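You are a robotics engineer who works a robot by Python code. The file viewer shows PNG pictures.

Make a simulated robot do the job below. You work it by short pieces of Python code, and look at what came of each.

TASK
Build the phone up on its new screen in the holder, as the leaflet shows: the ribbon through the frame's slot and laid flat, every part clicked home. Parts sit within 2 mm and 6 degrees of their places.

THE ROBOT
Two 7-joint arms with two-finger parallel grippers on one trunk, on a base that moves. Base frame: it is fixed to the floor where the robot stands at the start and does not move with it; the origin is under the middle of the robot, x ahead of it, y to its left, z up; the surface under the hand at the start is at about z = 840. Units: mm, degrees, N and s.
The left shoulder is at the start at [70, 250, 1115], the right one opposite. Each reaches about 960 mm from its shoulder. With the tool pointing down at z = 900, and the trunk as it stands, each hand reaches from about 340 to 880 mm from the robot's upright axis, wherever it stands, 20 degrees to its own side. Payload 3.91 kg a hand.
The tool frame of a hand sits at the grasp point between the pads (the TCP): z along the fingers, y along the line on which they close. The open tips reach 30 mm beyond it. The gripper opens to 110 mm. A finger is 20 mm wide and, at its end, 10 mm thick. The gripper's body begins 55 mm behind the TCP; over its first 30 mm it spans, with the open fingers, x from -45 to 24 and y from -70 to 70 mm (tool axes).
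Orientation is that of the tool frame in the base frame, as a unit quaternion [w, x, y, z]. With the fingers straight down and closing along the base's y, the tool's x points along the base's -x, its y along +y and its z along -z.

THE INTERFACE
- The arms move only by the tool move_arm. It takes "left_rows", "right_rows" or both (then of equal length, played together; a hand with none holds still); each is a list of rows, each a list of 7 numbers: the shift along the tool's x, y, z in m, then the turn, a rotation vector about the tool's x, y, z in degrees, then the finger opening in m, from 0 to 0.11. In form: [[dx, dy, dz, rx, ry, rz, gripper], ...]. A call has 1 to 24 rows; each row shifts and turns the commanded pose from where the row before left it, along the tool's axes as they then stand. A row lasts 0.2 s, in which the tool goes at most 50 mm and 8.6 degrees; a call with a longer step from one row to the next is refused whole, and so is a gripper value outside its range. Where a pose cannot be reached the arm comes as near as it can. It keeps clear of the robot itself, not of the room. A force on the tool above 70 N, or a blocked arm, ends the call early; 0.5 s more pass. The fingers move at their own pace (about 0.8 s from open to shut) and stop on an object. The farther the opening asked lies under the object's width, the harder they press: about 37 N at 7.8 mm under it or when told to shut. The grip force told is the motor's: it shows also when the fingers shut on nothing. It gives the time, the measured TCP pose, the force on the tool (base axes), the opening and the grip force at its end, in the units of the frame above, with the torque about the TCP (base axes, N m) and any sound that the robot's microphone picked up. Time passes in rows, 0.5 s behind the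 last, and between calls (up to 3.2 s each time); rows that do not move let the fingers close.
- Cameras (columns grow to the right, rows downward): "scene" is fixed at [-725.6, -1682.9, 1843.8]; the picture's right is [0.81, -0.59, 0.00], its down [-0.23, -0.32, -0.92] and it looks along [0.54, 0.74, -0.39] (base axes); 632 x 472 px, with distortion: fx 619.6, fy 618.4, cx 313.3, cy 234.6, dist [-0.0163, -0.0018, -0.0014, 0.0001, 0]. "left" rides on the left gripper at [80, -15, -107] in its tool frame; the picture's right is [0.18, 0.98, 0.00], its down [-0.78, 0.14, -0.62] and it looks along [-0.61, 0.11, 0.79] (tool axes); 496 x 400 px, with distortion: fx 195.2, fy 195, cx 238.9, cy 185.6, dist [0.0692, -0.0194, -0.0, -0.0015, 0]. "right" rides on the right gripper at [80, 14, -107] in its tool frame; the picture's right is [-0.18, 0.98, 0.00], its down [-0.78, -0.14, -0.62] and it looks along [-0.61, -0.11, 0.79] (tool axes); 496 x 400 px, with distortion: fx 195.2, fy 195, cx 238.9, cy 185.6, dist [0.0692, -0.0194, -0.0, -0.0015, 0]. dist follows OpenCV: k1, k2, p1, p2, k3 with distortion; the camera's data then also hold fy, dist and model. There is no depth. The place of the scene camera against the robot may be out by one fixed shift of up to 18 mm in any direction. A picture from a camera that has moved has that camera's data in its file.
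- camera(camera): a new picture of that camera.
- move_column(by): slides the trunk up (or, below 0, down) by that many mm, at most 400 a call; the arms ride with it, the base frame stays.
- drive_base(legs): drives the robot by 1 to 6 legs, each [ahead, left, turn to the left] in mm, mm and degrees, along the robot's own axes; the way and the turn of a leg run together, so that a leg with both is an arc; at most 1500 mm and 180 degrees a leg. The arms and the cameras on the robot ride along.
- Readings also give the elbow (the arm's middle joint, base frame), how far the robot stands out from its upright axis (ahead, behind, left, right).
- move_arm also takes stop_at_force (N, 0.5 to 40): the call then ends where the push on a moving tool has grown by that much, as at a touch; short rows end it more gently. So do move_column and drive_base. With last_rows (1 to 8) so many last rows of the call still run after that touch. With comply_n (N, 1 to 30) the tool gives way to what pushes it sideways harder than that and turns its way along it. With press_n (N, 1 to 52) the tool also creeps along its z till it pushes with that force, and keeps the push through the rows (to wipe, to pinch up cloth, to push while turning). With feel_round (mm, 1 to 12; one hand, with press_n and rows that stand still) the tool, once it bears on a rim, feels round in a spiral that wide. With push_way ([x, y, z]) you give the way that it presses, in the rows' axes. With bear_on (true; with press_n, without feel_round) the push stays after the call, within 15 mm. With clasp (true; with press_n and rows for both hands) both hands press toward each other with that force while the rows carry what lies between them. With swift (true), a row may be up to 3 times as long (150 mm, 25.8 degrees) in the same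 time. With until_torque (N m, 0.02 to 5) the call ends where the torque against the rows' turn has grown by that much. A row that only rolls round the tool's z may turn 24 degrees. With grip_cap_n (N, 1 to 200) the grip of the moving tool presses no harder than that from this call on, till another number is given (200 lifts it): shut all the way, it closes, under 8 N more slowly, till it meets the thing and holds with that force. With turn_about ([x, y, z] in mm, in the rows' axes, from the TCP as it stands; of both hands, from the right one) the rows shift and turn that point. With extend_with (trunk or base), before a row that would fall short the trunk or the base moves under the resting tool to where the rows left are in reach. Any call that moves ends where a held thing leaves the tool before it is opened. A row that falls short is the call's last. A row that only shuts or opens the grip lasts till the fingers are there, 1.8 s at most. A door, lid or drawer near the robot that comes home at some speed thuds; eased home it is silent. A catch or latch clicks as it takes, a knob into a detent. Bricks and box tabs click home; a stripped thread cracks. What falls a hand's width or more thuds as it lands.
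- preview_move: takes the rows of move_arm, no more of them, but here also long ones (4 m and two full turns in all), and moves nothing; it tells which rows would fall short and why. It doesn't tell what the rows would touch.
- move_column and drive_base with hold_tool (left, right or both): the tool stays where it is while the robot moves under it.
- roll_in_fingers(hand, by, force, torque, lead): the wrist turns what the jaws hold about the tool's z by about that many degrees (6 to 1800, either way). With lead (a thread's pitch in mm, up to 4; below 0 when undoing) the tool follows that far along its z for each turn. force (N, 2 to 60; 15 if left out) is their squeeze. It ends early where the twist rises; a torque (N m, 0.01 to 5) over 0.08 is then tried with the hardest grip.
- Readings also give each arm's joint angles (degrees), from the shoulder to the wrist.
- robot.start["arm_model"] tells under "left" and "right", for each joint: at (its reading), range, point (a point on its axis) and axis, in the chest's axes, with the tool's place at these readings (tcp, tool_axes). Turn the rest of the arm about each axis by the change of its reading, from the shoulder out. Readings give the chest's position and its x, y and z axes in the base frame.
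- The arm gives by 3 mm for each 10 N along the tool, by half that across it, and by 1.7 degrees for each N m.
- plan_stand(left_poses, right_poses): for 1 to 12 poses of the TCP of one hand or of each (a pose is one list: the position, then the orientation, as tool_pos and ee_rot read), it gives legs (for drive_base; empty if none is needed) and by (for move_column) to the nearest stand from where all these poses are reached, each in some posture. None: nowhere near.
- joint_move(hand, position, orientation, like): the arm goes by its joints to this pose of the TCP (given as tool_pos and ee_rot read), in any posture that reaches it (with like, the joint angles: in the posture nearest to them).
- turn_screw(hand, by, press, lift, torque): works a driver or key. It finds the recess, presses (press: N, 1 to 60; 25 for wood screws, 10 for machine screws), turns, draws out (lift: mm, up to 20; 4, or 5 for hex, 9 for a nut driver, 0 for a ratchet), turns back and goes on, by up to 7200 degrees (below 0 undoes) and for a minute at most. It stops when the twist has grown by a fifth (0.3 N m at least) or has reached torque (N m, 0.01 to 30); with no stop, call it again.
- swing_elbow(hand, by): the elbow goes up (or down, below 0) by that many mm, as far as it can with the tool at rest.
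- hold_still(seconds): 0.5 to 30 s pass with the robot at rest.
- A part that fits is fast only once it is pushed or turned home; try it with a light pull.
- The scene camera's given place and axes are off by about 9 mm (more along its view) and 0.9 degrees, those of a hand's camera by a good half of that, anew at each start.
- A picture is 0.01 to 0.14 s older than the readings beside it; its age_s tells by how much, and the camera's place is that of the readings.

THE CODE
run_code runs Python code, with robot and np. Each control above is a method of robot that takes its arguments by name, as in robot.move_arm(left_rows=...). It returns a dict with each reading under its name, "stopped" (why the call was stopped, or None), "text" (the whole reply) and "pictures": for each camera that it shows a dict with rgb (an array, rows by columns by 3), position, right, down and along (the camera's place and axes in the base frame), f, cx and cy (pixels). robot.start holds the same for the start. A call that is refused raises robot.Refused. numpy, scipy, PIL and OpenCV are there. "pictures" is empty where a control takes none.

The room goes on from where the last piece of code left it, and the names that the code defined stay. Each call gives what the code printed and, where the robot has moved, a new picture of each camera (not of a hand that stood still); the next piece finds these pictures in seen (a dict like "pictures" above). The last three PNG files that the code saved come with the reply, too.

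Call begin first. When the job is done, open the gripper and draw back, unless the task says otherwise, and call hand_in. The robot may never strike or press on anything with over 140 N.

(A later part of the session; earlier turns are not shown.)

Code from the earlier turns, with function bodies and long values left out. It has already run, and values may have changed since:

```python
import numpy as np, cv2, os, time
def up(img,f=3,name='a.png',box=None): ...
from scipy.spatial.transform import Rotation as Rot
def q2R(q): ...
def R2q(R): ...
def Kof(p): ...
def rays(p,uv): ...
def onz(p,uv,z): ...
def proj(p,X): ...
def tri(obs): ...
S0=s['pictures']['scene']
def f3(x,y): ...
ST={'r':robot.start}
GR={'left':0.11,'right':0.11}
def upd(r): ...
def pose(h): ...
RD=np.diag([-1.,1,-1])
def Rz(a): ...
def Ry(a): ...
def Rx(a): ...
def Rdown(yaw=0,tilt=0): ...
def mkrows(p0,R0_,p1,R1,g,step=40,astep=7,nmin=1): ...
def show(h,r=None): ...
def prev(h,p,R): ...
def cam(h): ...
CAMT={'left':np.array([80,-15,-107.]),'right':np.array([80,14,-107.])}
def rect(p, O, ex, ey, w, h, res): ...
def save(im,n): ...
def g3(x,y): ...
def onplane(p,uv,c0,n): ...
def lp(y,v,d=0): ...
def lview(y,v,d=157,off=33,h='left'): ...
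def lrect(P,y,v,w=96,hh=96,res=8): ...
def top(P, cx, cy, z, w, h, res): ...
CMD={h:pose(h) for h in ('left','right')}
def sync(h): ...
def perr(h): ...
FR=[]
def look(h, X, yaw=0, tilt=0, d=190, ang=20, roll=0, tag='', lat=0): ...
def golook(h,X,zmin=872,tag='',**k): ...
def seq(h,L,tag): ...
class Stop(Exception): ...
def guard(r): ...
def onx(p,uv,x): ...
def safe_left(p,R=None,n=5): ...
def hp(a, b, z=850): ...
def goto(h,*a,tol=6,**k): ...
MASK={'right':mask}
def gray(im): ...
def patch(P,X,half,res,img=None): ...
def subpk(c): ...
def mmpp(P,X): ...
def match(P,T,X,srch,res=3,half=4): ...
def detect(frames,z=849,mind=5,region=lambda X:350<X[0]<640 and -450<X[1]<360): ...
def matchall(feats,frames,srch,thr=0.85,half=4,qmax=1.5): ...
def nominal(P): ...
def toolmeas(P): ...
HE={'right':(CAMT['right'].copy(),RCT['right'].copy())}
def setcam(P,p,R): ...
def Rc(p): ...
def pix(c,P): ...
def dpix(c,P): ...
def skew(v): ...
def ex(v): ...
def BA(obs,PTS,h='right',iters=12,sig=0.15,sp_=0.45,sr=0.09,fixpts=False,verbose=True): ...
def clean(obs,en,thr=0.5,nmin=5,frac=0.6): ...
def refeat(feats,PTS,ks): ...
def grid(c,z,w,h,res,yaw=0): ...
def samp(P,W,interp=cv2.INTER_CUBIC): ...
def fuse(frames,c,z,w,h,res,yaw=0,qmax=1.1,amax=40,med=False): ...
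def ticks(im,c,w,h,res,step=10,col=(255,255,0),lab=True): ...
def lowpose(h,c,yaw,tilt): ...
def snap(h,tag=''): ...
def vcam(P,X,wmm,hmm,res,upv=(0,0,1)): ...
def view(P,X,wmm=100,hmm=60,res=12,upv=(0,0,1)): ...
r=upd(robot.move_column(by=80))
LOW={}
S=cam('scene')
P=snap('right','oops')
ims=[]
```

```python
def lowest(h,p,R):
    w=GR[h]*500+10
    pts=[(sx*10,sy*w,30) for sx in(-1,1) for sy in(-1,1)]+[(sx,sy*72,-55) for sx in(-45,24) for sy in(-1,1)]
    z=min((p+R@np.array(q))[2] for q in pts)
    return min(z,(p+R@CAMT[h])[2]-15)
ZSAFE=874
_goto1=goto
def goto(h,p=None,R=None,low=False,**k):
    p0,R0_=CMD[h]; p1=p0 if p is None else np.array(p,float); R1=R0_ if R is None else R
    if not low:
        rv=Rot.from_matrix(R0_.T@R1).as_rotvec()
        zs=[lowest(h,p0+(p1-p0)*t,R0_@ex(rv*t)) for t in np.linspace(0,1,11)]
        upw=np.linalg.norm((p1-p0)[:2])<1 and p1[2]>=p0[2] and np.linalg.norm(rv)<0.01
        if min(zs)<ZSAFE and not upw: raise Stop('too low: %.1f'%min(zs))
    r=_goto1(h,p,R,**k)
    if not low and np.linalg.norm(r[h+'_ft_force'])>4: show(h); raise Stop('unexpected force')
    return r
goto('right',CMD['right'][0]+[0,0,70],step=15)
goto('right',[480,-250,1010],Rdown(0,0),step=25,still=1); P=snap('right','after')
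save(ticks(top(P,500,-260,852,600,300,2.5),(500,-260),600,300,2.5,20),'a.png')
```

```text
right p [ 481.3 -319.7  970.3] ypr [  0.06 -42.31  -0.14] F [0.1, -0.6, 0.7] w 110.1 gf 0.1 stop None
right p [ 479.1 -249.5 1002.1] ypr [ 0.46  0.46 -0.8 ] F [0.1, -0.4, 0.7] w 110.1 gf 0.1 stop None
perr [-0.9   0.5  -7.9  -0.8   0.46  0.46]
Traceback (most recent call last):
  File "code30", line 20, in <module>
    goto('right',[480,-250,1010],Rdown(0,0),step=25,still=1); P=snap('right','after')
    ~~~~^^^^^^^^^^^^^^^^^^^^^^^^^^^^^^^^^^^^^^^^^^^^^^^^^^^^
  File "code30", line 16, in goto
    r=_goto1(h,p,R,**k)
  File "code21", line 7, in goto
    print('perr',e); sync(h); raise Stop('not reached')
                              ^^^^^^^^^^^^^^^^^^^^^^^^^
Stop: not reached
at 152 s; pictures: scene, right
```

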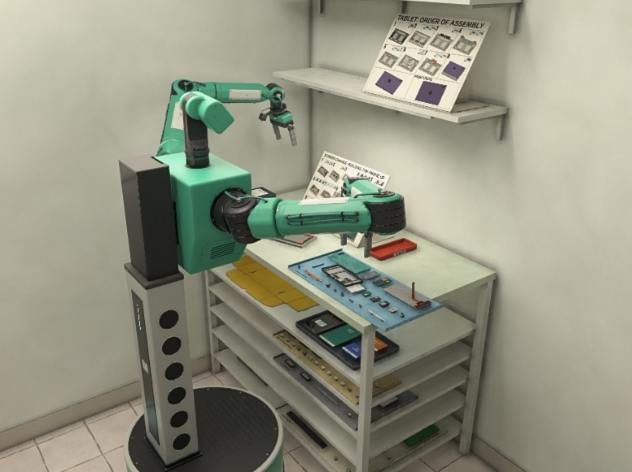

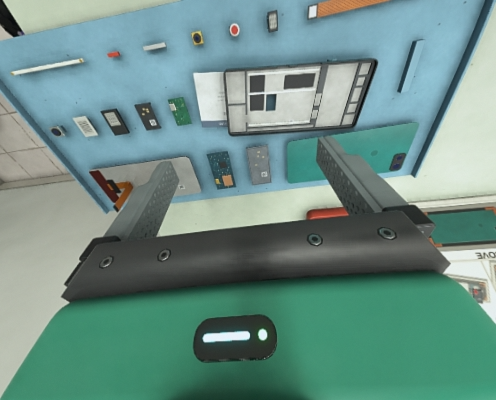

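```python
goto('right',[470,-330,1000],Rdown(0,0),still=1); P1=snap('right','after')
goto('right',[470,-130,1000],Rdown(0,0),still=1); P2=snap('right','after')
save(ticks(fuse([P1,P2],(500,-250),852,600,300,2.5,amax=70),(500,-250),600,300,2.5,20),'a.png')
```

```text
right p [ 469.6 -327.6 1000.4] ypr [-0.11 -0.11 -0.11] F [-0.7, 0.1, 0.1] w 110.1 gf 0.1 stop None
right p [ 471.1 -128.4 1002.2] ypr [-0.11 -0.11 -0.11] F [0.2, 0.4, -0.5] w 110.1 gf 0.1 stop None
at 156 s; pictures: scene, right, a.png
```

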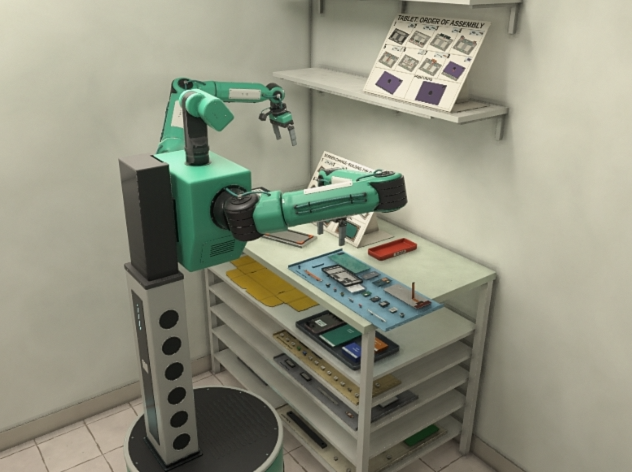

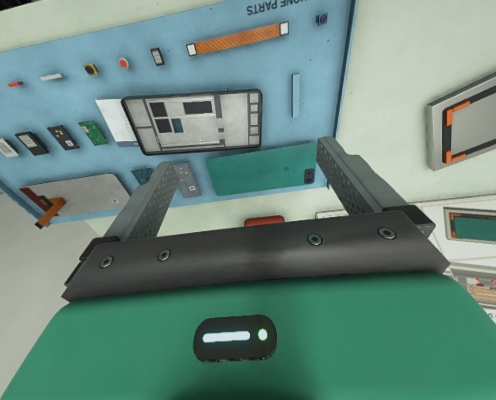

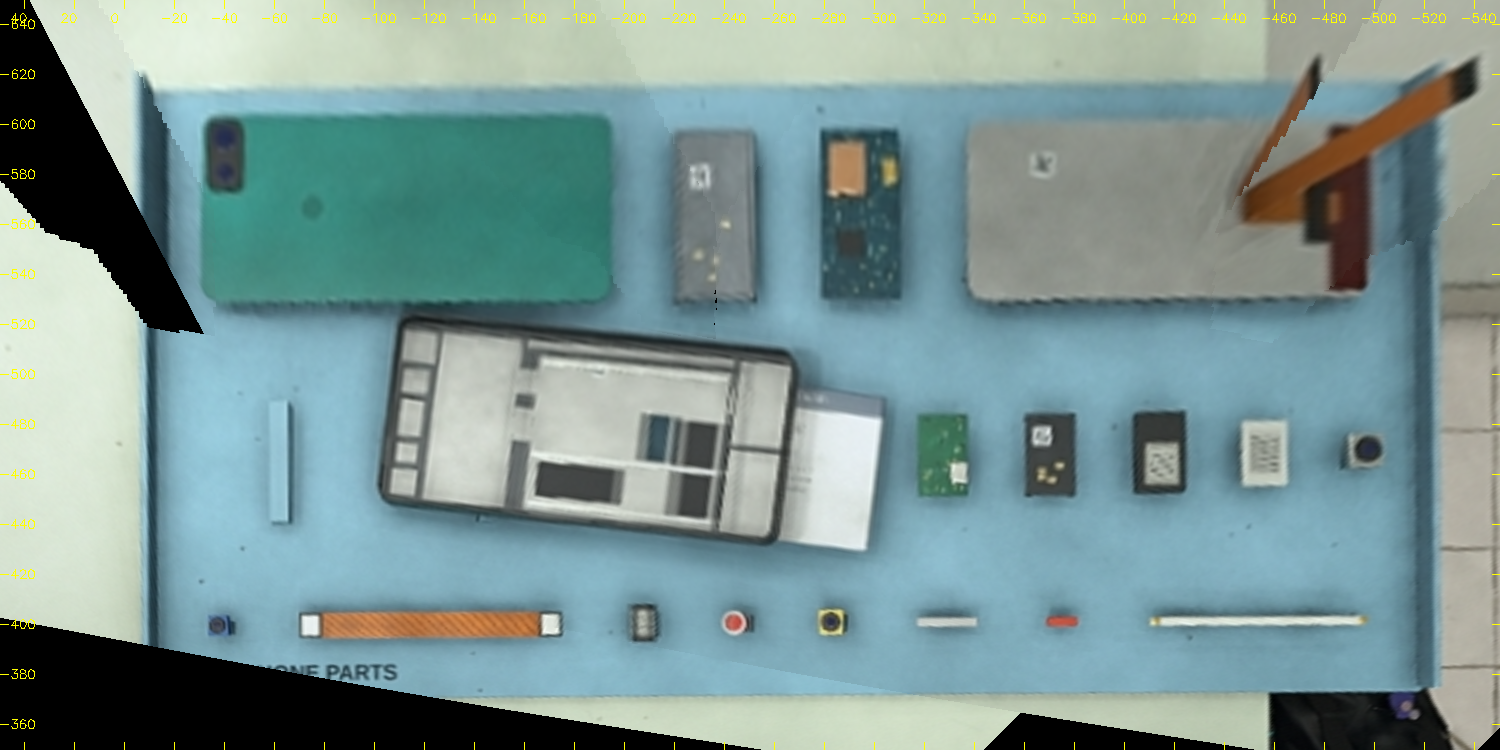

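```python
goto('right',[400,70,960],Rdown(0,0),still=1)
FW={}
for w in (110,70,40,15,0):
    goto('right',g=w,quiet=True,still=1); FW[w]=snap('right','fing'); print(w,FW[w]['w'],ST['r']['right_grasp_force'])
def toolcam(P):
    Q=dict(P); Q['p']=None; setcam(Q,np.zeros(3),RD.copy()); return Q   # tool-fixed frame with z up, x ahead, y left; tips at z=-30
def drawl(im,c,w,h,res,pts,col=(255,0,0),yaw=0,closed=False):
    q=(np.array(pts)[:,:2]-np.array(c[:2]))@Rz(yaw)[:2,:2]
    uv=np.c_[(w/2-q[:,1])*res-.5,(h/2-q[:,0])*res-.5]
    cv2.polylines(im,[np.round(uv*16).astype(np.int32)],closed,col,1,cv2.LINE_AA,4); return im
def u8(im): return np.ascontiguousarray(np.clip(im,0,255).astype(np.uint8))
out=[]
for w in (110,40,0):
    Q=toolcam(FW[w]); im=u8(top(Q,3,0,-30,150,40,10)); ww=FW[w]['w']/2
    for sg in(-1,1): drawl(im,(3,0),150,40,10,[(10,sg*ww),(-10,sg*ww),(-10,sg*(ww+10))])
    out.append(im)
save(np.vstack(out),'a.png')
```

```text
right p [400.2  71.5 961. ] ypr [-0.11 -0.11 -0.11] F [0.3, 0.4, -0.7] w 110.1 gf 0.0 stop None
110 110.1 0.1
70 70.0 0.0
40 39.9 0.0
15 14.9 0.1
0 0.0 29.2
at 162 s; pictures: scene, right, a.png
```

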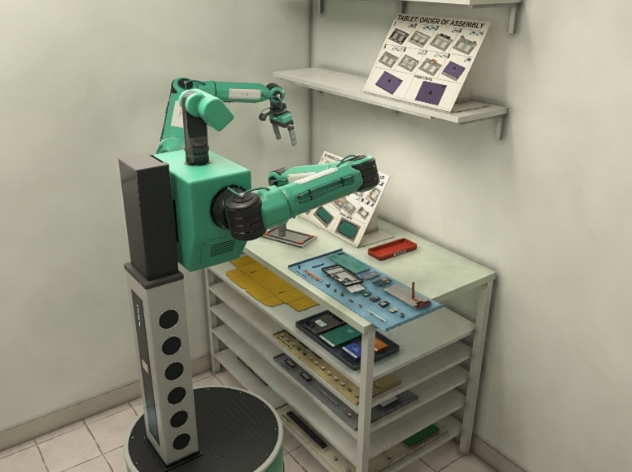

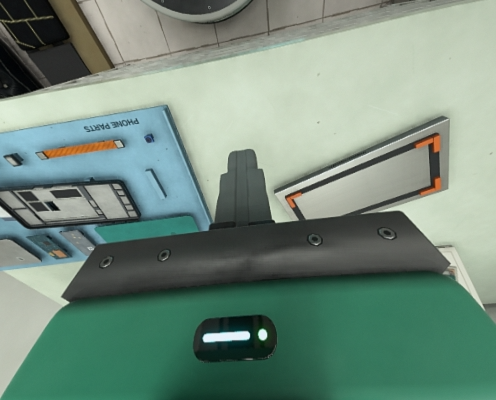

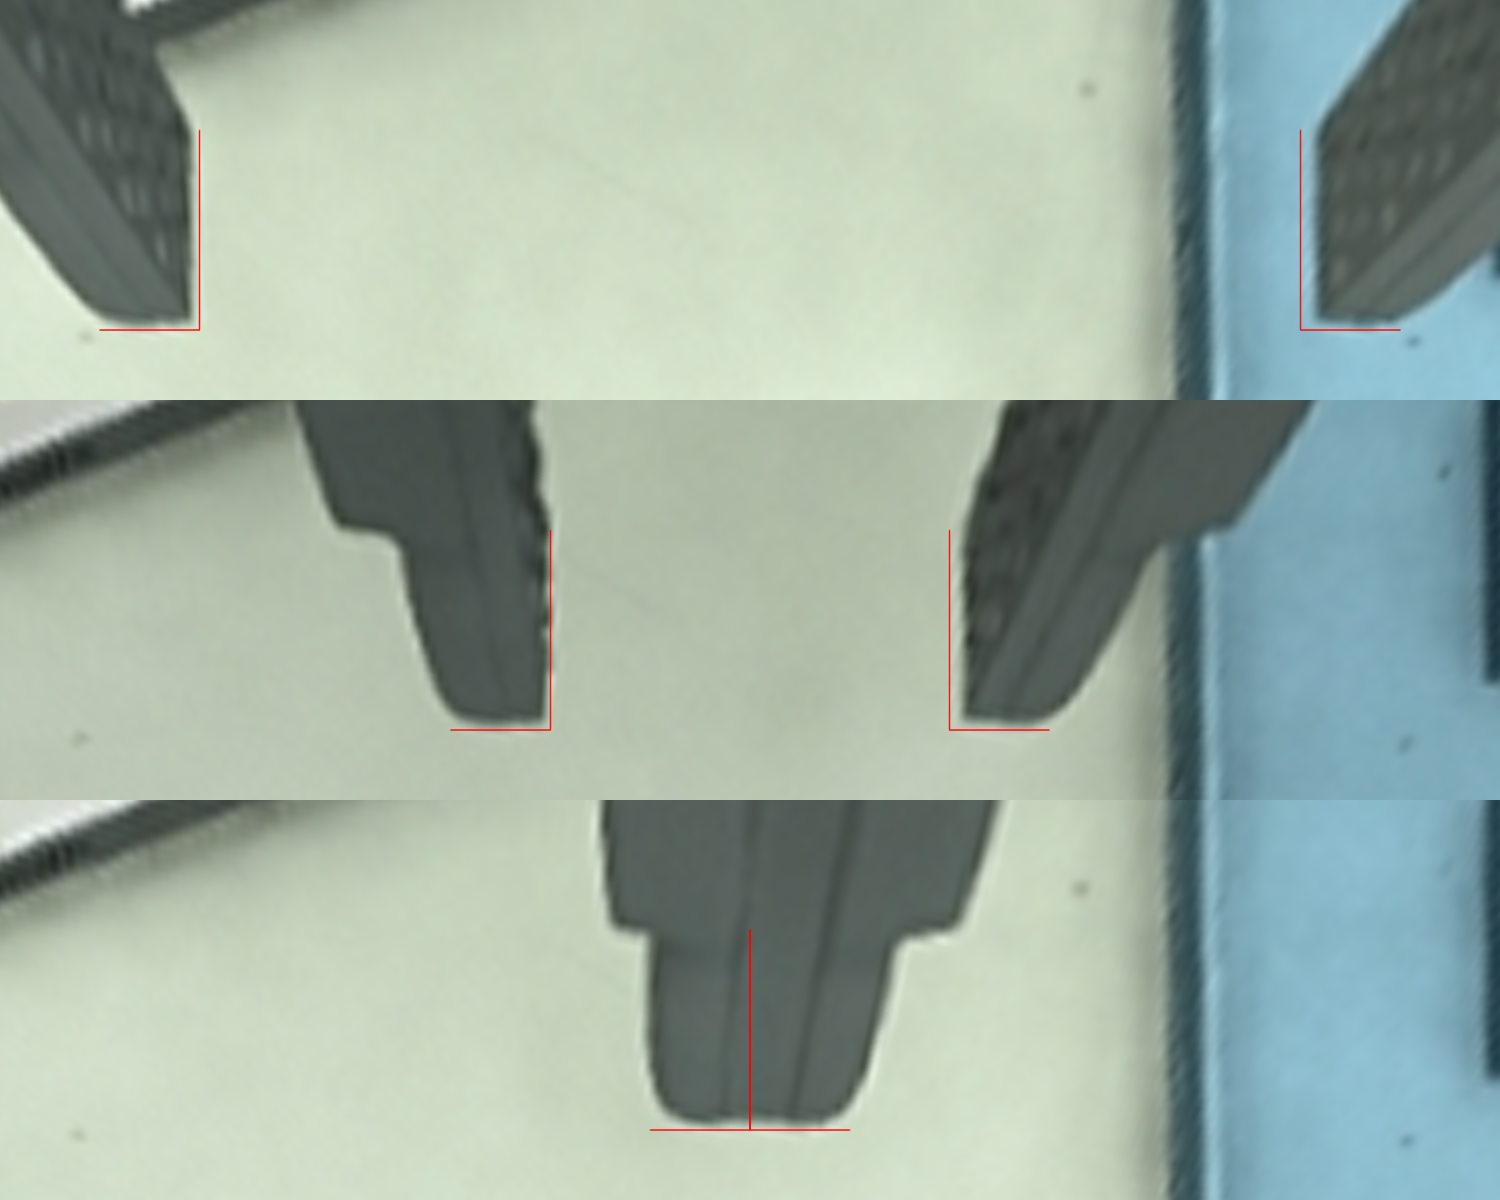

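```python
goto('right',[450,-150,1000],Rdown(-45),g=90,quiet=True)
goto('right',[494,-552,1000],Rdown(-90),quiet=True)
goto('right',[494,-552,915],still=1); P=snap('right','push')
im=ticks(top(P,500,-500,854,140,280,4),(500,-500),140,280,4,20)
p=P['p']
for sg in(-1,1): drawl(im,(500,-500),140,280,4,[(p[0]+sg*45,p[1]+10),(p[0]+sg*55,p[1]+10),(p[0]+sg*55,p[1]-10),(p[0]+sg*45,p[1]-10)],closed=True)
save(im,'a.png'); print(ST['r']['stands out'],ST['r']['right_elbow'])
```

```text
right p [ 493.4 -549.3  917.2] ypr [-89.84  -0.16  -0.  ] F [0.1, -0.4, 0.0] w 90.4 gf 0.0 stop None
[709.0, 290.0, 621.0, 712.0] [142.8, -642.0, 1199.1]
at 168 s; pictures: scene, right, a.png
```

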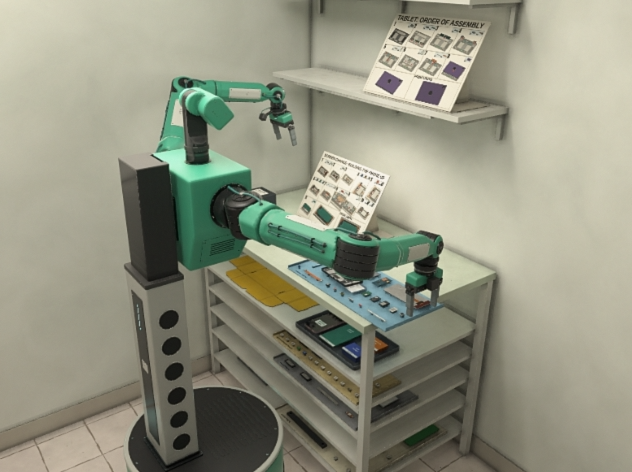

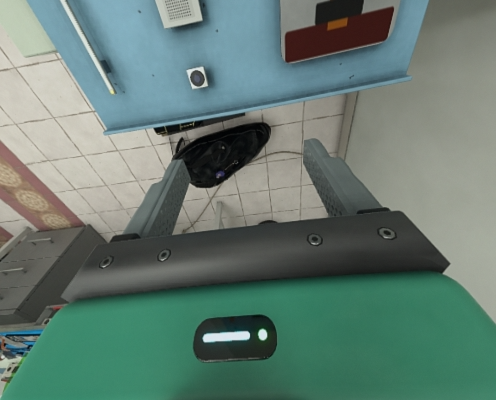

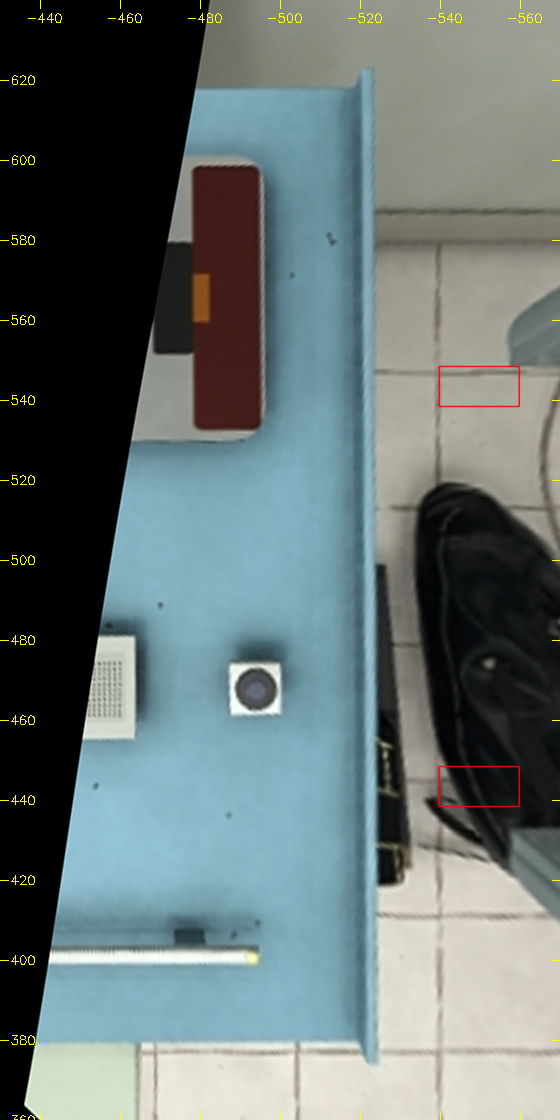

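```python
def rel(h,d,**k): return goto(h,CMD[h][0]+np.array(d,float),**k)
rel('right',np.array([498,-542,877])-P['p'],low=True,step=8,stop_at_force=6)
for k in range(2):
    r=rel('right',[0,39.5,0],low=True,step=2,stop_at_force=12)
    if r['stopped']: break
P=snap('right','push')
```

```text
right p [ 500.2 -542.2  875.1] ypr [-89.84  -0.16  -0.16] F [0.7, -0.6, -0.4] w 90.4 gf 0.1 stop None
right p [ 499.1 -504.4  876.4] ypr [-89.84  -0.32  -0.  ] F [0.1, 0.2, -0.5] w 90.4 gf 0.1 stop stopped in row 20 (right hand): the force on the tool changed by as much as was asked; the commanded pose now lies on the row's line, as far along as the tool got
at 175 s; pictures: scene, right
```

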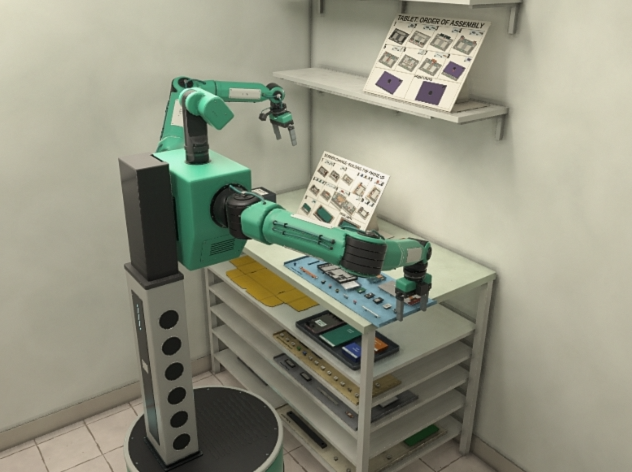

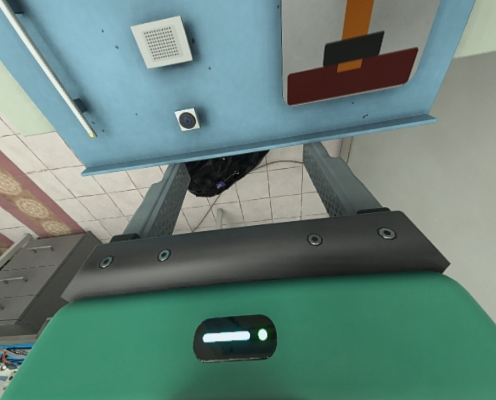

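```python
for k in range(4):
    r=rel('right',[0,10.3,0],low=True,step=1.3,stop_at_force=22)
    if r['stopped']: break
P=snap('right','push')
```

```text
right p [ 499.  -497.9  877.8] ypr [-89.84  -0.16   0.16] F [-0.4, -7.7, 3.6] w 90.4 gf 0.0 stop None
right p [ 499.4 -487.3  876.2] ypr [-89.84  -0.08  -0.24] F [0.4, -6.7, 2.1] w 90.4 gf 0.1 stop None
right p [ 498.8 -475.3  876.6] ypr [-89.84  -0.08  -0.24] F [-0.9, -6.1, -0.4] w 90.4 gf 0.4 stop None
right p [ 497.7 -466.8  876.8] ypr [-89.84  -0.08  -0.24] F [0.7, -7.0, 0.7] w 90.4 gf 0.0 stop None
at 183 s; pictures: scene, right
```

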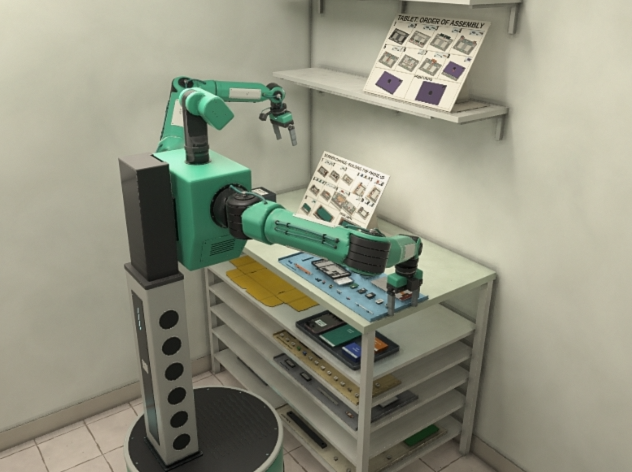

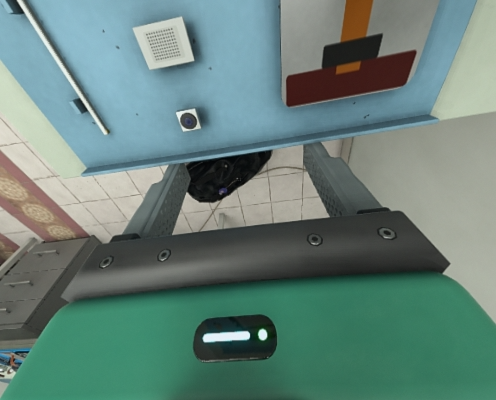

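```python
rel('right',[0,3,0],low=True,step=0.6,stop_at_force=22)
rel('right',[0,-12,0],low=True,step=3,quiet=True)
rel('right',[0,0,100],step=25,quiet=True)
def golook(h,X,zmin=876,tag='',**k):
    p,R,tips=look(h,X,**k)
    z=lowest(h,p,R)
    if z<zmin: p[2]+=zmin-z
    goto(h,p,R,quiet=True,still=1)
    return snap(h,tag)
goto('right',g=110,quiet=True)
L=[((560,-350,850),dict(yaw=-90,d=240)),((440,-350,850),dict(yaw=-90,d=230)),((420,-350,850),dict(yaw=-90,d=178)),((420,-260,850),dict(yaw=-90,d=178)),((420,-170,850),dict(yaw=-90,d=178)),((420,-80,850),dict(yaw=-90,d=178)),((420,10,850),dict(yaw=-90,d=178)),
((540,10,850),dict(yaw=-90,d=180)),((540,-80,850),dict(yaw=-90,d=185)),((540,-170,850),dict(yaw=-90,d=180)),((540,-260,850),dict(yaw=-90,d=180))]
seq('right',L,'mat2')
M2=[P for P in FR if P['tag']=='mat2']
save(ticks(fuse(M2,(500,-200),852,560,280,2.7,amax=70),(500,-200),560,280,2.7,20),'a.png')
```

```text
right p [ 499.2 -464.4  876.3] ypr [-89.84  -0.08  -0.24] F [-0.3, -6.6, 2.1] w 90.4 gf 0.1 stop None
79 [ 565.2 -350.4  970.1] [ 0.06 -2.22  2.29  0.57  0.08  0.16] [80.3, -46.6]
80 [ 445.8 -352.   960.2] [ 1.46 -0.41  1.76  0.49  0.16  0.16] [81.8, -38.4]
81 [ 418.5 -370.9  911.7] [-1.69 -1.59  1.97  0.57  0.24  0.16] [76.1, -39.5]
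82 [ 420.1 -280.5  912.3] [-0.09 -1.19  2.57  0.49  0.16  0.16] [76.0, -23.4]
83 [ 419.8 -192.   910.5] [-0.39 -2.69  0.77  0.49  0.16  0.16] [77.0, -9.4]
84 [ 421.1 -100.5  911.7] [ 0.91 -1.19  1.97  0.49  0.16 -0.  ] [77.7, 1.7]
85 [421.9 -10.3 913.1] [ 1.71 -0.99  3.37  0.49  0.16  0.16] [79.5, 8.2]
86 [540.   -9.9 912.8] [-0.35 -1.27  1.19  0.41  0.24  0.16] [78.9, -10.5]
87 [541.6 -98.8 917.3] [ 0.85 -1.87  1.01  0.49  0.16  0.16] [77.4, -15.7]
88 [ 539.1 -189.9  911.6] [-1.25 -1.27 -0.01  0.41  0.24  0.16] [76.9, -24.2]
89 [ 538.9 -279.4  911.9] [-1.45 -0.77  0.29  0.57  0.08  0.16] [76.9, -34.9]
at 202 s; pictures: scene, right, a.png
```

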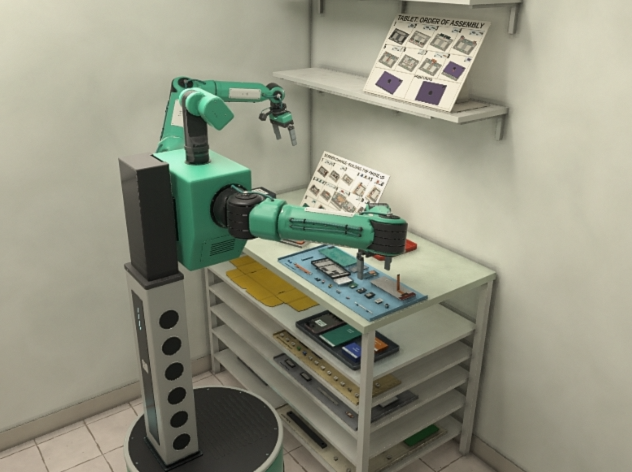

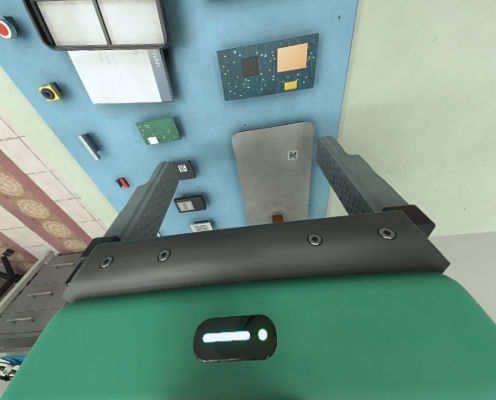

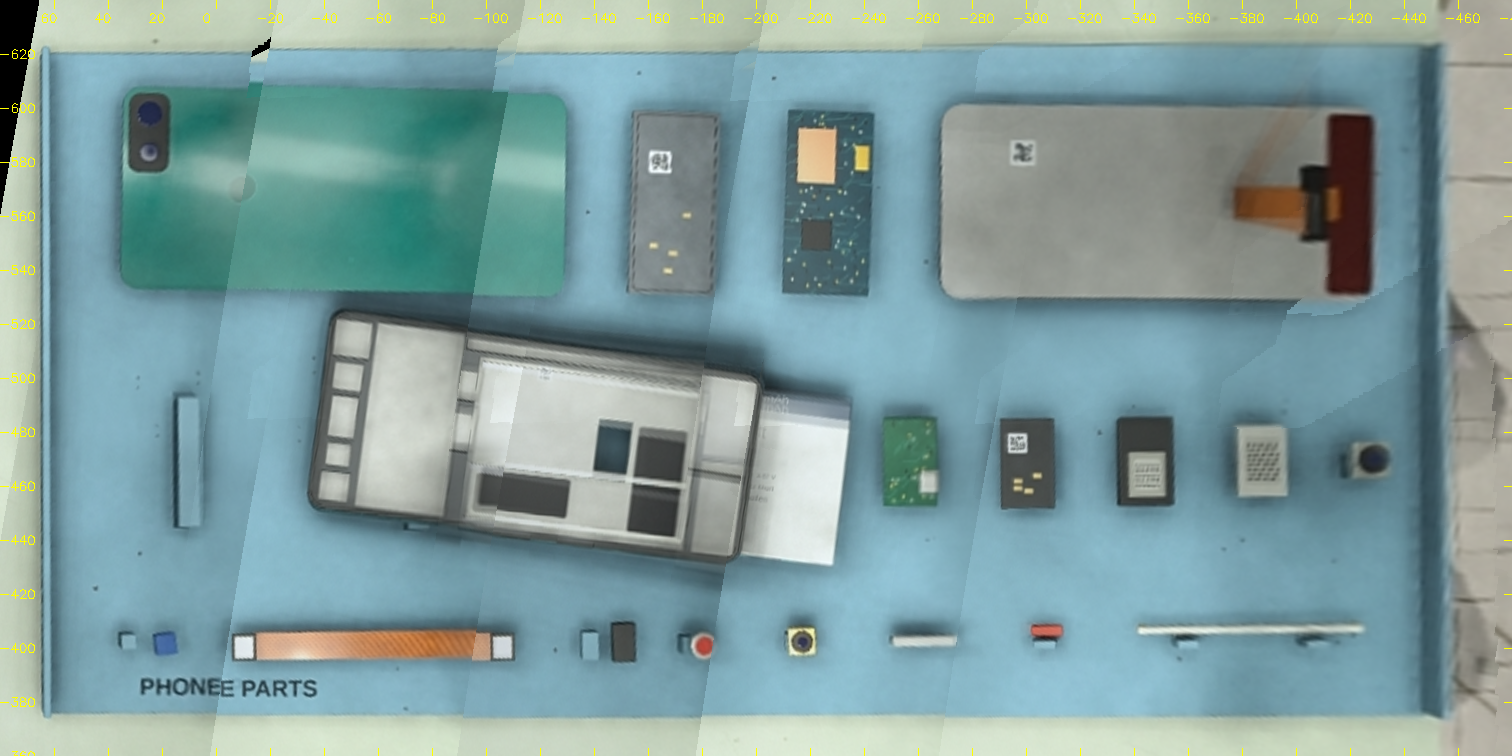

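```python
def trim(h,a=0.7):
    p,R=pose(h); p0,R0_=CMD[h]; CMD[h]=(p0+a*(p-p0),ex(a*Rot.from_matrix(R@R0_.T).as_rotvec())@R0_)
trim('right',1.0)
goto('right',[450,-200,960],Rdown(-45),quiet=True)
goto('right',[440,-280,960],Rdown(0),quiet=True); trim('right',0.5)
L=[((410,-390,848),dict(d=170,ang=22)),((410,-300,848),dict(d=170,ang=22)),((410,-200,848),dict(d=170,ang=22)),((410,-120,848),dict(d=170,ang=22)),((410,0,848),dict(d=170,ang=22))]
seq('right',L,'mat2')
LOW={}
for y in (15,-160,-300,-380):
    p,R=lowpose('right',(350,y,915),0,50)
    print(lowest('right',p,R))
    t=prev('right',p+[0,0,15],R)
    if 'every' not in t: print(y,t); continue
    goto('right',p+[0,0,15],R,quiet=True);goto('right',p,R,still=1,quiet=True); LOW[y]=snap('right','low2')
save(np.vstack([view(LOW[15],(402,20,848),60,25,24),view(LOW[-160],(402,-160,848),60,25,24)]),'a.png')
save(np.vstack([view(LOW[-300],(404,-285,848),75,25,20),view(LOW[-380],(404,-385,848),100,25,15)]),'b.png')
```

```text
90 [ 426.5 -390.1  908.8] [-0.02  0.34  2.8  -0.34 -0.11  0.11] [75.8, -132.6]
91 [ 425.7 -299.4  904.5] [-0.82  1.04 -1.5  -0.34 -0.11  0.11] [77.0, -116.8]
92 [ 427.1 -201.5  905.7] [ 0.58 -1.06 -0.3  -0.34 -0.11  0.11] [78.3, -101.0]
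93 [ 428.  -120.4  904.5] [ 1.48  0.04 -1.5  -0.34 -0.11  0.  ] [80.2, -91.5]
94 [428.5  -0.8 905.5] [ 1.98 -0.36 -0.5  -0.34 -0.11  0.  ] [81.9, -82.5]
881.3247717286404
881.3247717286404
881.3247717286404
-300 right hand would fall short: row 1 (row 1: joint 3, 5 at its end (1 is at the shoulder); short by 130.0 mm and 0.0 degrees; another posture of the arm reaches the last pose; with extend_with the robot looks for a place from which the rows are in reach)
881.3247717286404
-380 right hand would fall short: row 1, 2 (row 1: joint 3, 5 at its end (1 is at the shoulder); short by 99.0 mm and 0.0 degrees; another posture of the arm reaches the last pose; with extend_with the robot looks for a place from which the rows are in reach)
Traceback (most recent call last):
  File "code37", line 17, in <module>
    save(np.vstack([view(LOW[-300],(404,-285,848),75,25,20),view(LOW[-380],(404,-385,848),100,25,15)]),'b.png')
                         ~~~^^^^^^
KeyError: -300
at 219 s; pictures: scene, right, a.png
```

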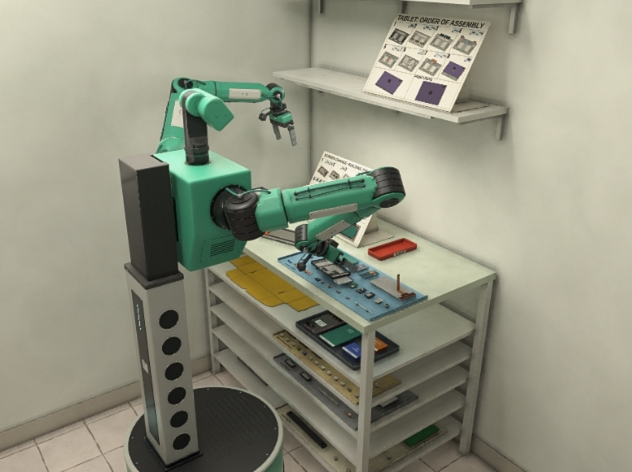

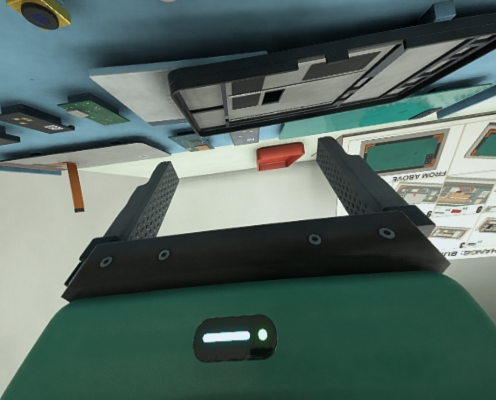

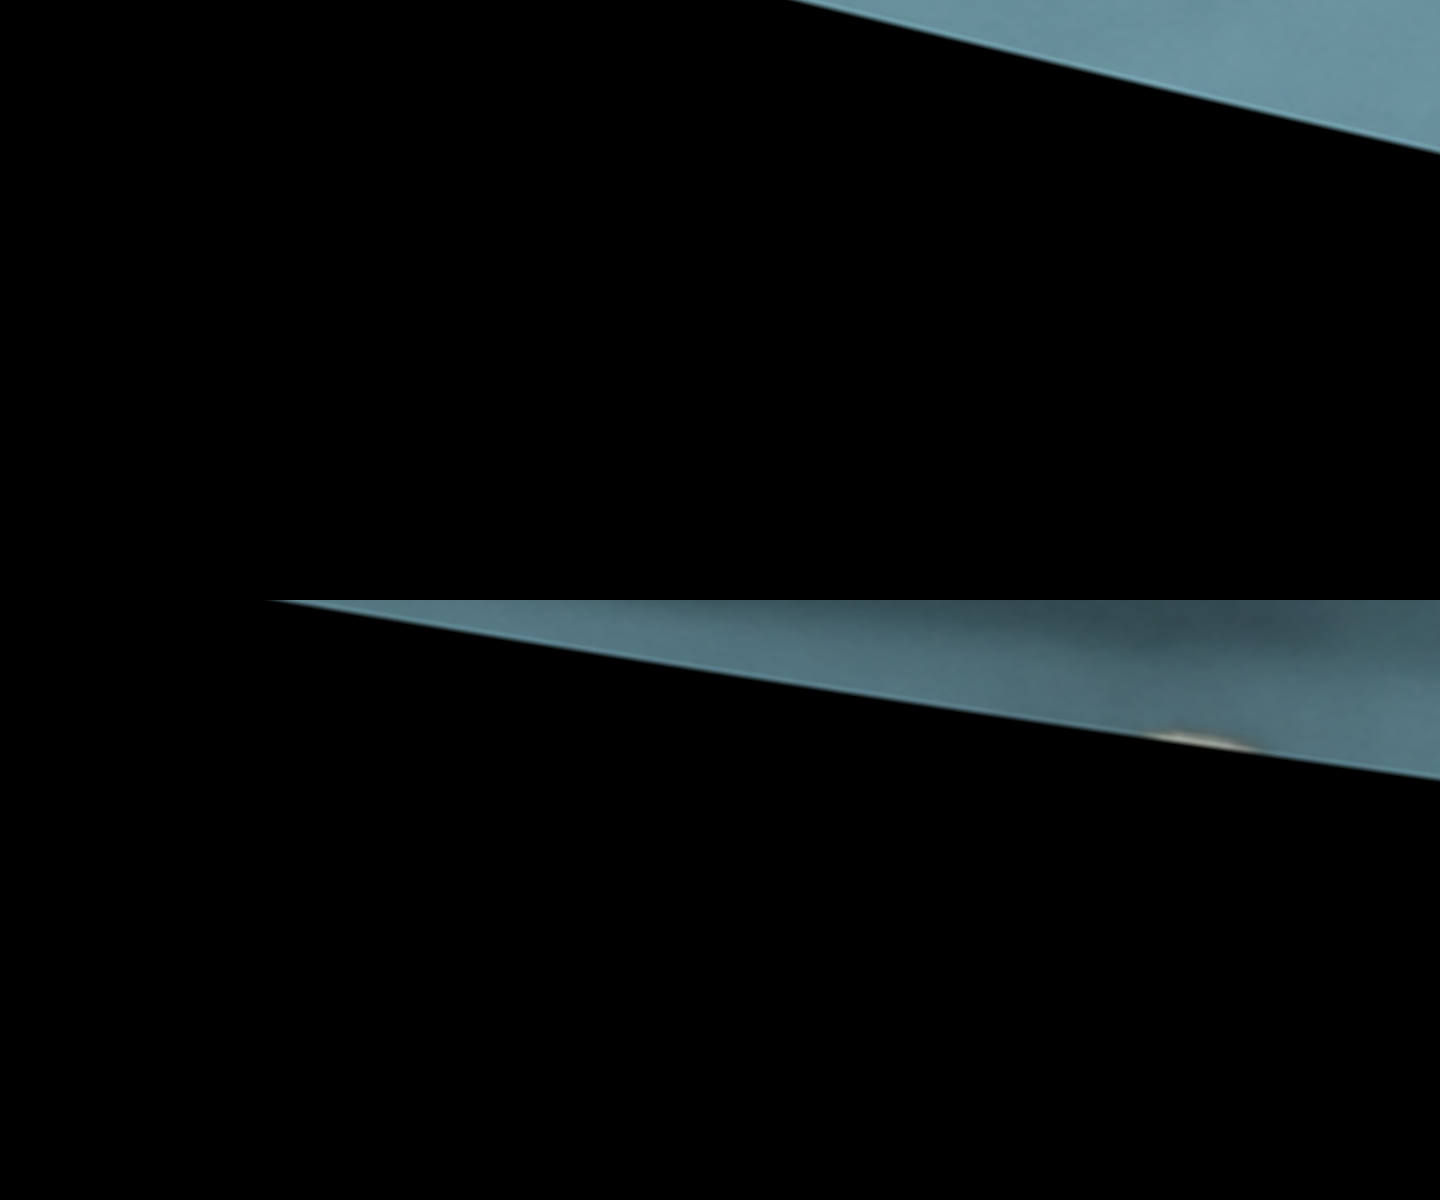

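```python
goto('right',CMD['right'][0]+[0,0,40],quiet=True); r=goto('right',[470,-150,960],Rdown(0),step=20,astep=5,still=1); print(r['right_joint angles'],r['right_elbow'])
def gallery(frames,X,n=12,w=24,h=18,res=15,cols=4,qmax=1.0,amin=0):
    X=np.array(X,float); c=[]
    for P in frames:
        uv=proj(P,X)[0]
        if not(8<uv[0]<488 and 8<uv[1]<390) or P.get('mask',MASK[P['h']])[int(uv[1]),int(uv[0])]==0: continue
        O,r_,d=vcam(P,X,0,0,1); q=1/np.sqrt(abs(np.linalg.det(proj(P,[X+r_,X+d])-uv)))
        a=X-P['position']; ang=np.degrees(np.arccos(-a[2]/np.linalg.norm(a)))
        if q<qmax and ang>=amin: c.append((q,P,ang,np.degrees(np.arctan2(a[1],a[0]))))
    c.sort(key=lambda t:t[0]); ims=[]
    for q,P,ang,az in c[:n]:
        im=u8(view(P,X,w,h,res)); cv2.putText(im,'%d a%d az%d'%(P['id'],ang,az),(3,14),0,0.5,(255,255,0),1); ims.append(im)
    while len(ims)%cols: ims.append(np.zeros_like(ims[0]))
    return np.vstack([np.hstack(ims[i:i+cols]) for i in range(0,len(ims),cols)])
M2=[P for P in FR if P['tag'] in('mat2','low2')]
save(np.vstack([gallery(M2,X,4,amin=20) for X in [(402,19,847),(402,-151,847),(402,-180,853),(406,-308,847)]]),'a.png')
save(np.vstack([gallery(M2,X,4,amin=20) for X in [(407,-346,846),(407,-420,846),(402,-262,853),(402,-217,853)]]),'b.png')
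```

```text
right p [ 468.6 -149.6  959.5] ypr [-0.    0.11 -0.11] F [0.9, 0.6, 0.0] w 109.9 gf 0.0 stop None
[110.5, 37.4, -121.2, 121.8, -85.2, 66.3, -101.1] [377.7, -477.8, 1298.3]
at 222 s; pictures: scene, right, a.png, b.png
```

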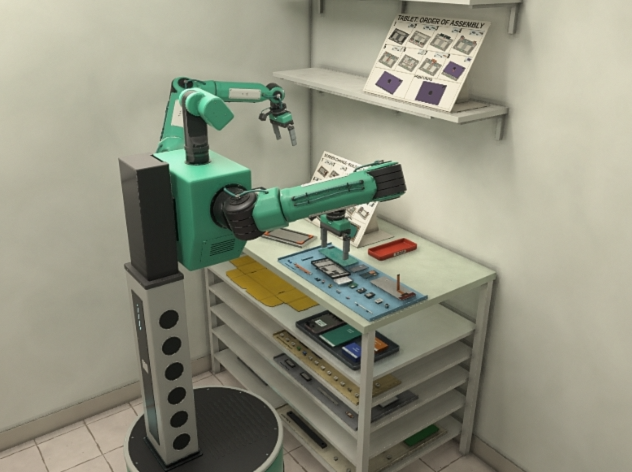

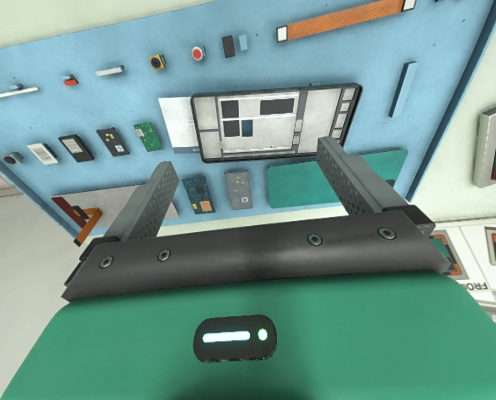

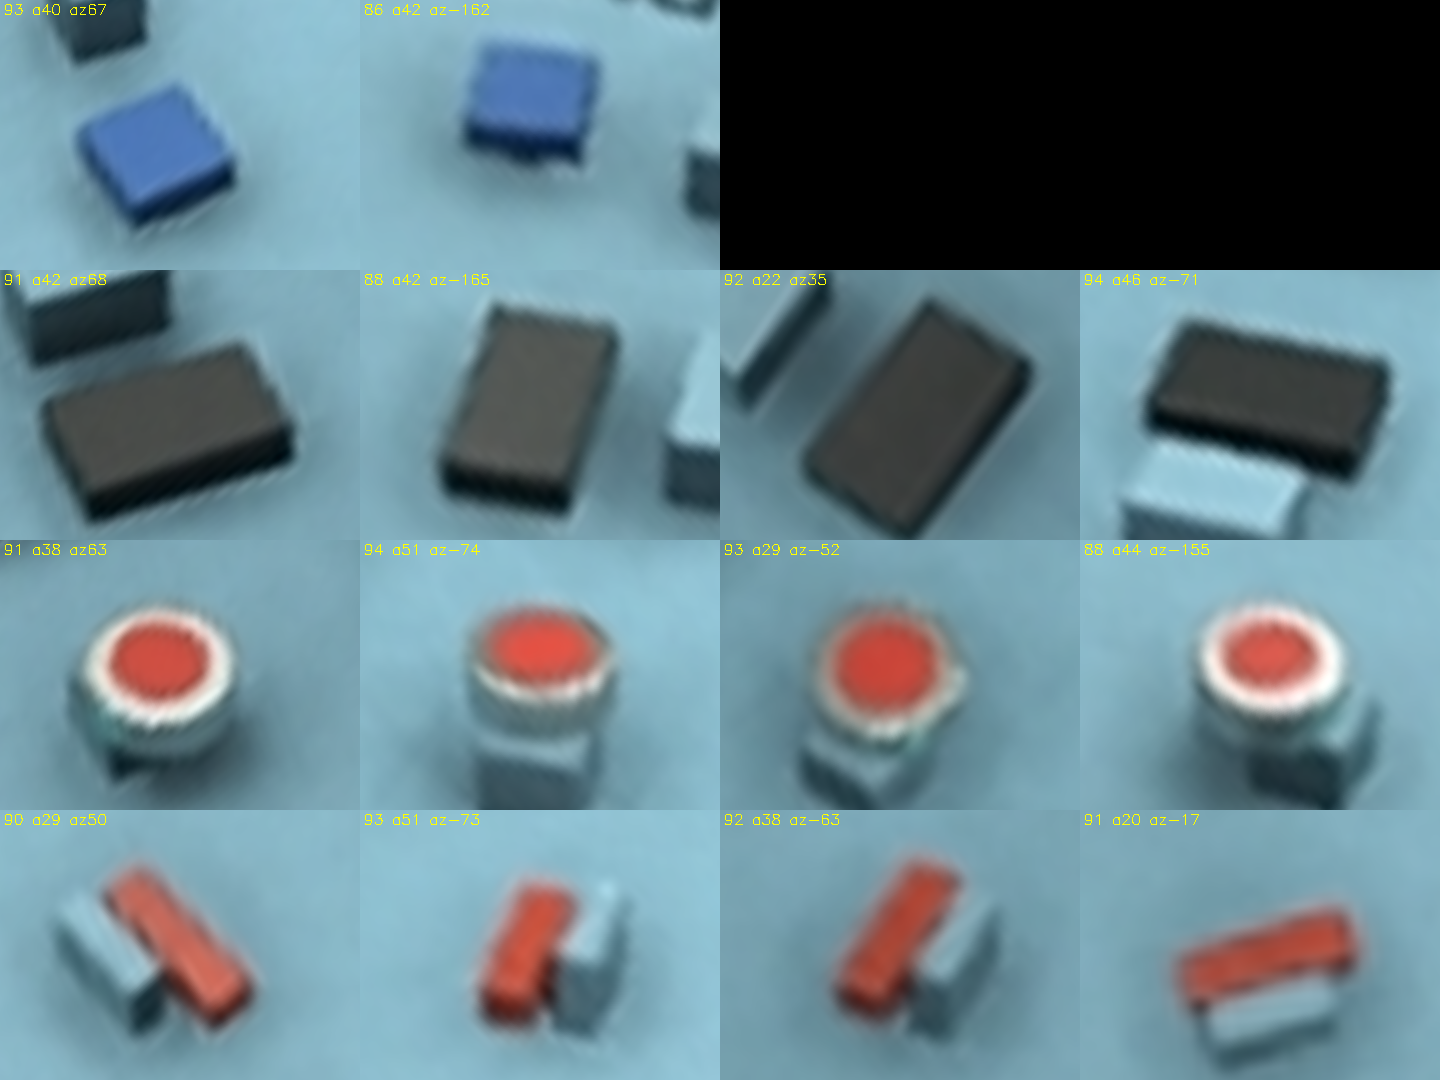

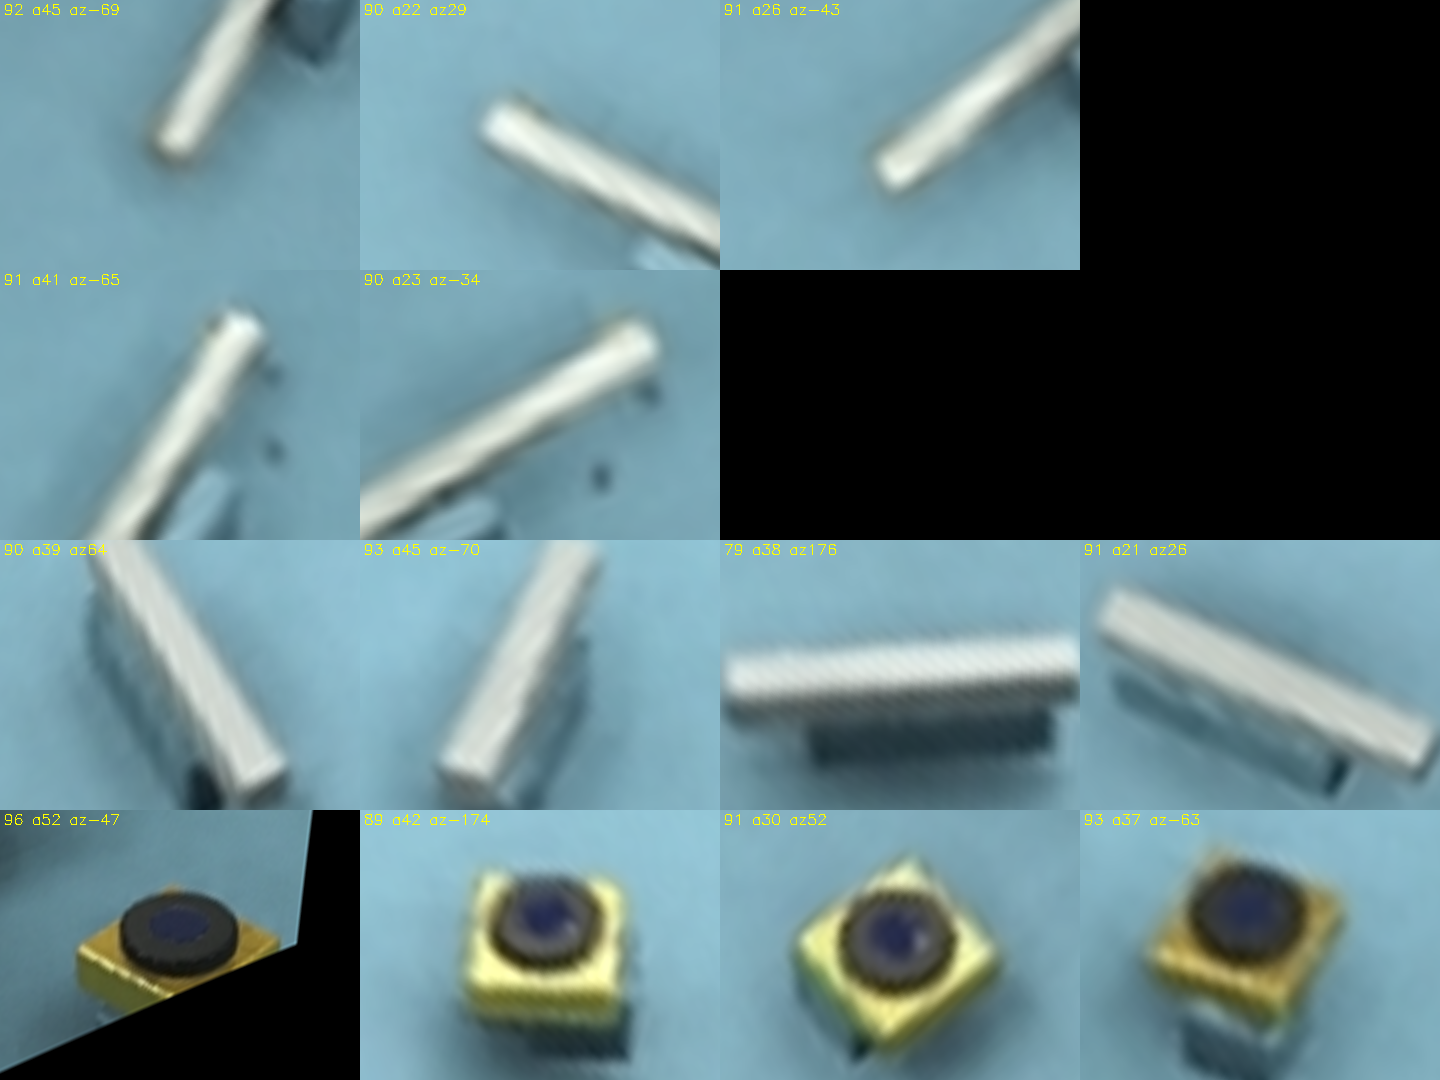

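```python
BODY={'right':np.ones((400,496),np.uint8)}
cv2.fillPoly(BODY['right'],[np.array([(0,400),(0,385),(52,302),(58,290),(88,240),(404,206),(455,265),(462,280),(496,315),(496,400)],np.int32)],0)
HELD={'right':None,'left':None}
def hullmask(m,P,pts):
    uv=proj(P,pts); uv=uv[uv[:,0]>-5000]
    cv2.fillConvexPoly(m,cv2.convexHull(np.round(uv).astype(np.int32)),0)
def mkmask(P,held=None):
    m=BODY[P['h']].copy(); Q=toolcam(P); w=P['w']/2
    for sg in(-1,1):
        hullmask(m,Q,[(x,sg*y,z) for x in(-11.5,11.5) for y,z in((w-1,-30.5),(w+11,-30.5),(w+19,-15),(w-1,55),(w+25,55))])
    if held is not None:
        for hb in held: hullmask(m,Q,hb)
    P['mask']=m
_snap1=snap
def snap(h,tag=''):
    P=_snap1(h,tag)
    if h in BODY and h in HE: mkmask(P,HELD[h])
    return P
goto('right',[470,-60,960],Rdown(0),quiet=True)
L=[((480,-200,850),dict(d=180)),((480,-300,850),dict(d=180)),((470,-385,850),dict(d=180)),((560,-360,850),dict(d=245)),((560,-230,850),dict(d=185)),((570,-140,850),dict(d=180)),((570,-30,850),dict(d=180)),((480,-100,850),dict(d=185)),((480,0,850),dict(d=180)),((480,100,850),dict(d=200))]
for X,k in L:
    if X[0]>500 and X[1]<-300: rel('right',[0,0,60],quiet=True)
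    P=golook('right',X,tag='mat2',**k); trim('right',0.3); print(P['id'],P['tp'],perr('right'))
```

```text
97 [ 499.  -197.7  910.3] [ 0.26  1.36 -0.91 -0.08  0.08  0.  ]
98 [ 499.4 -299.9  911. ] [ 0.54 -0.18 -0.42  0.    0.08  0.  ]
99 [ 489.7 -385.6  912.6] [ 0.75 -0.67  0.7   0.    0.08  0.  ]
100 [ 557.  -354.4  974.2] [ 0.37  0.04  1.2   0.   -0.24 -0.08]
101 [ 575.8 -229.   917.5] [-0.79  0.17  0.85  0.   -0.24 -0.08]
102 [ 587.8 -139.1  911.5] [-0.58  0.38 -0.07 -0.08 -0.24 -0.08]
103 [589.1 -30.1 912.2] [ 0.33 -0.32  0.42 -0.08  0.24  0.  ]
104 [ 495.7 -100.2  913.3] [-0.86 -0.67 -2.09  0.    0.08 -0.08]
105 [498.4  -0.5 911.4] [-0.16 -0.6  -0.14  0.    0.08 -0.08]
106 [492.8 102.8 928.3] [ 0.69  0.6  -1.43  0.    0.08 -0.08]
at 237 s; pictures: scene, right
```

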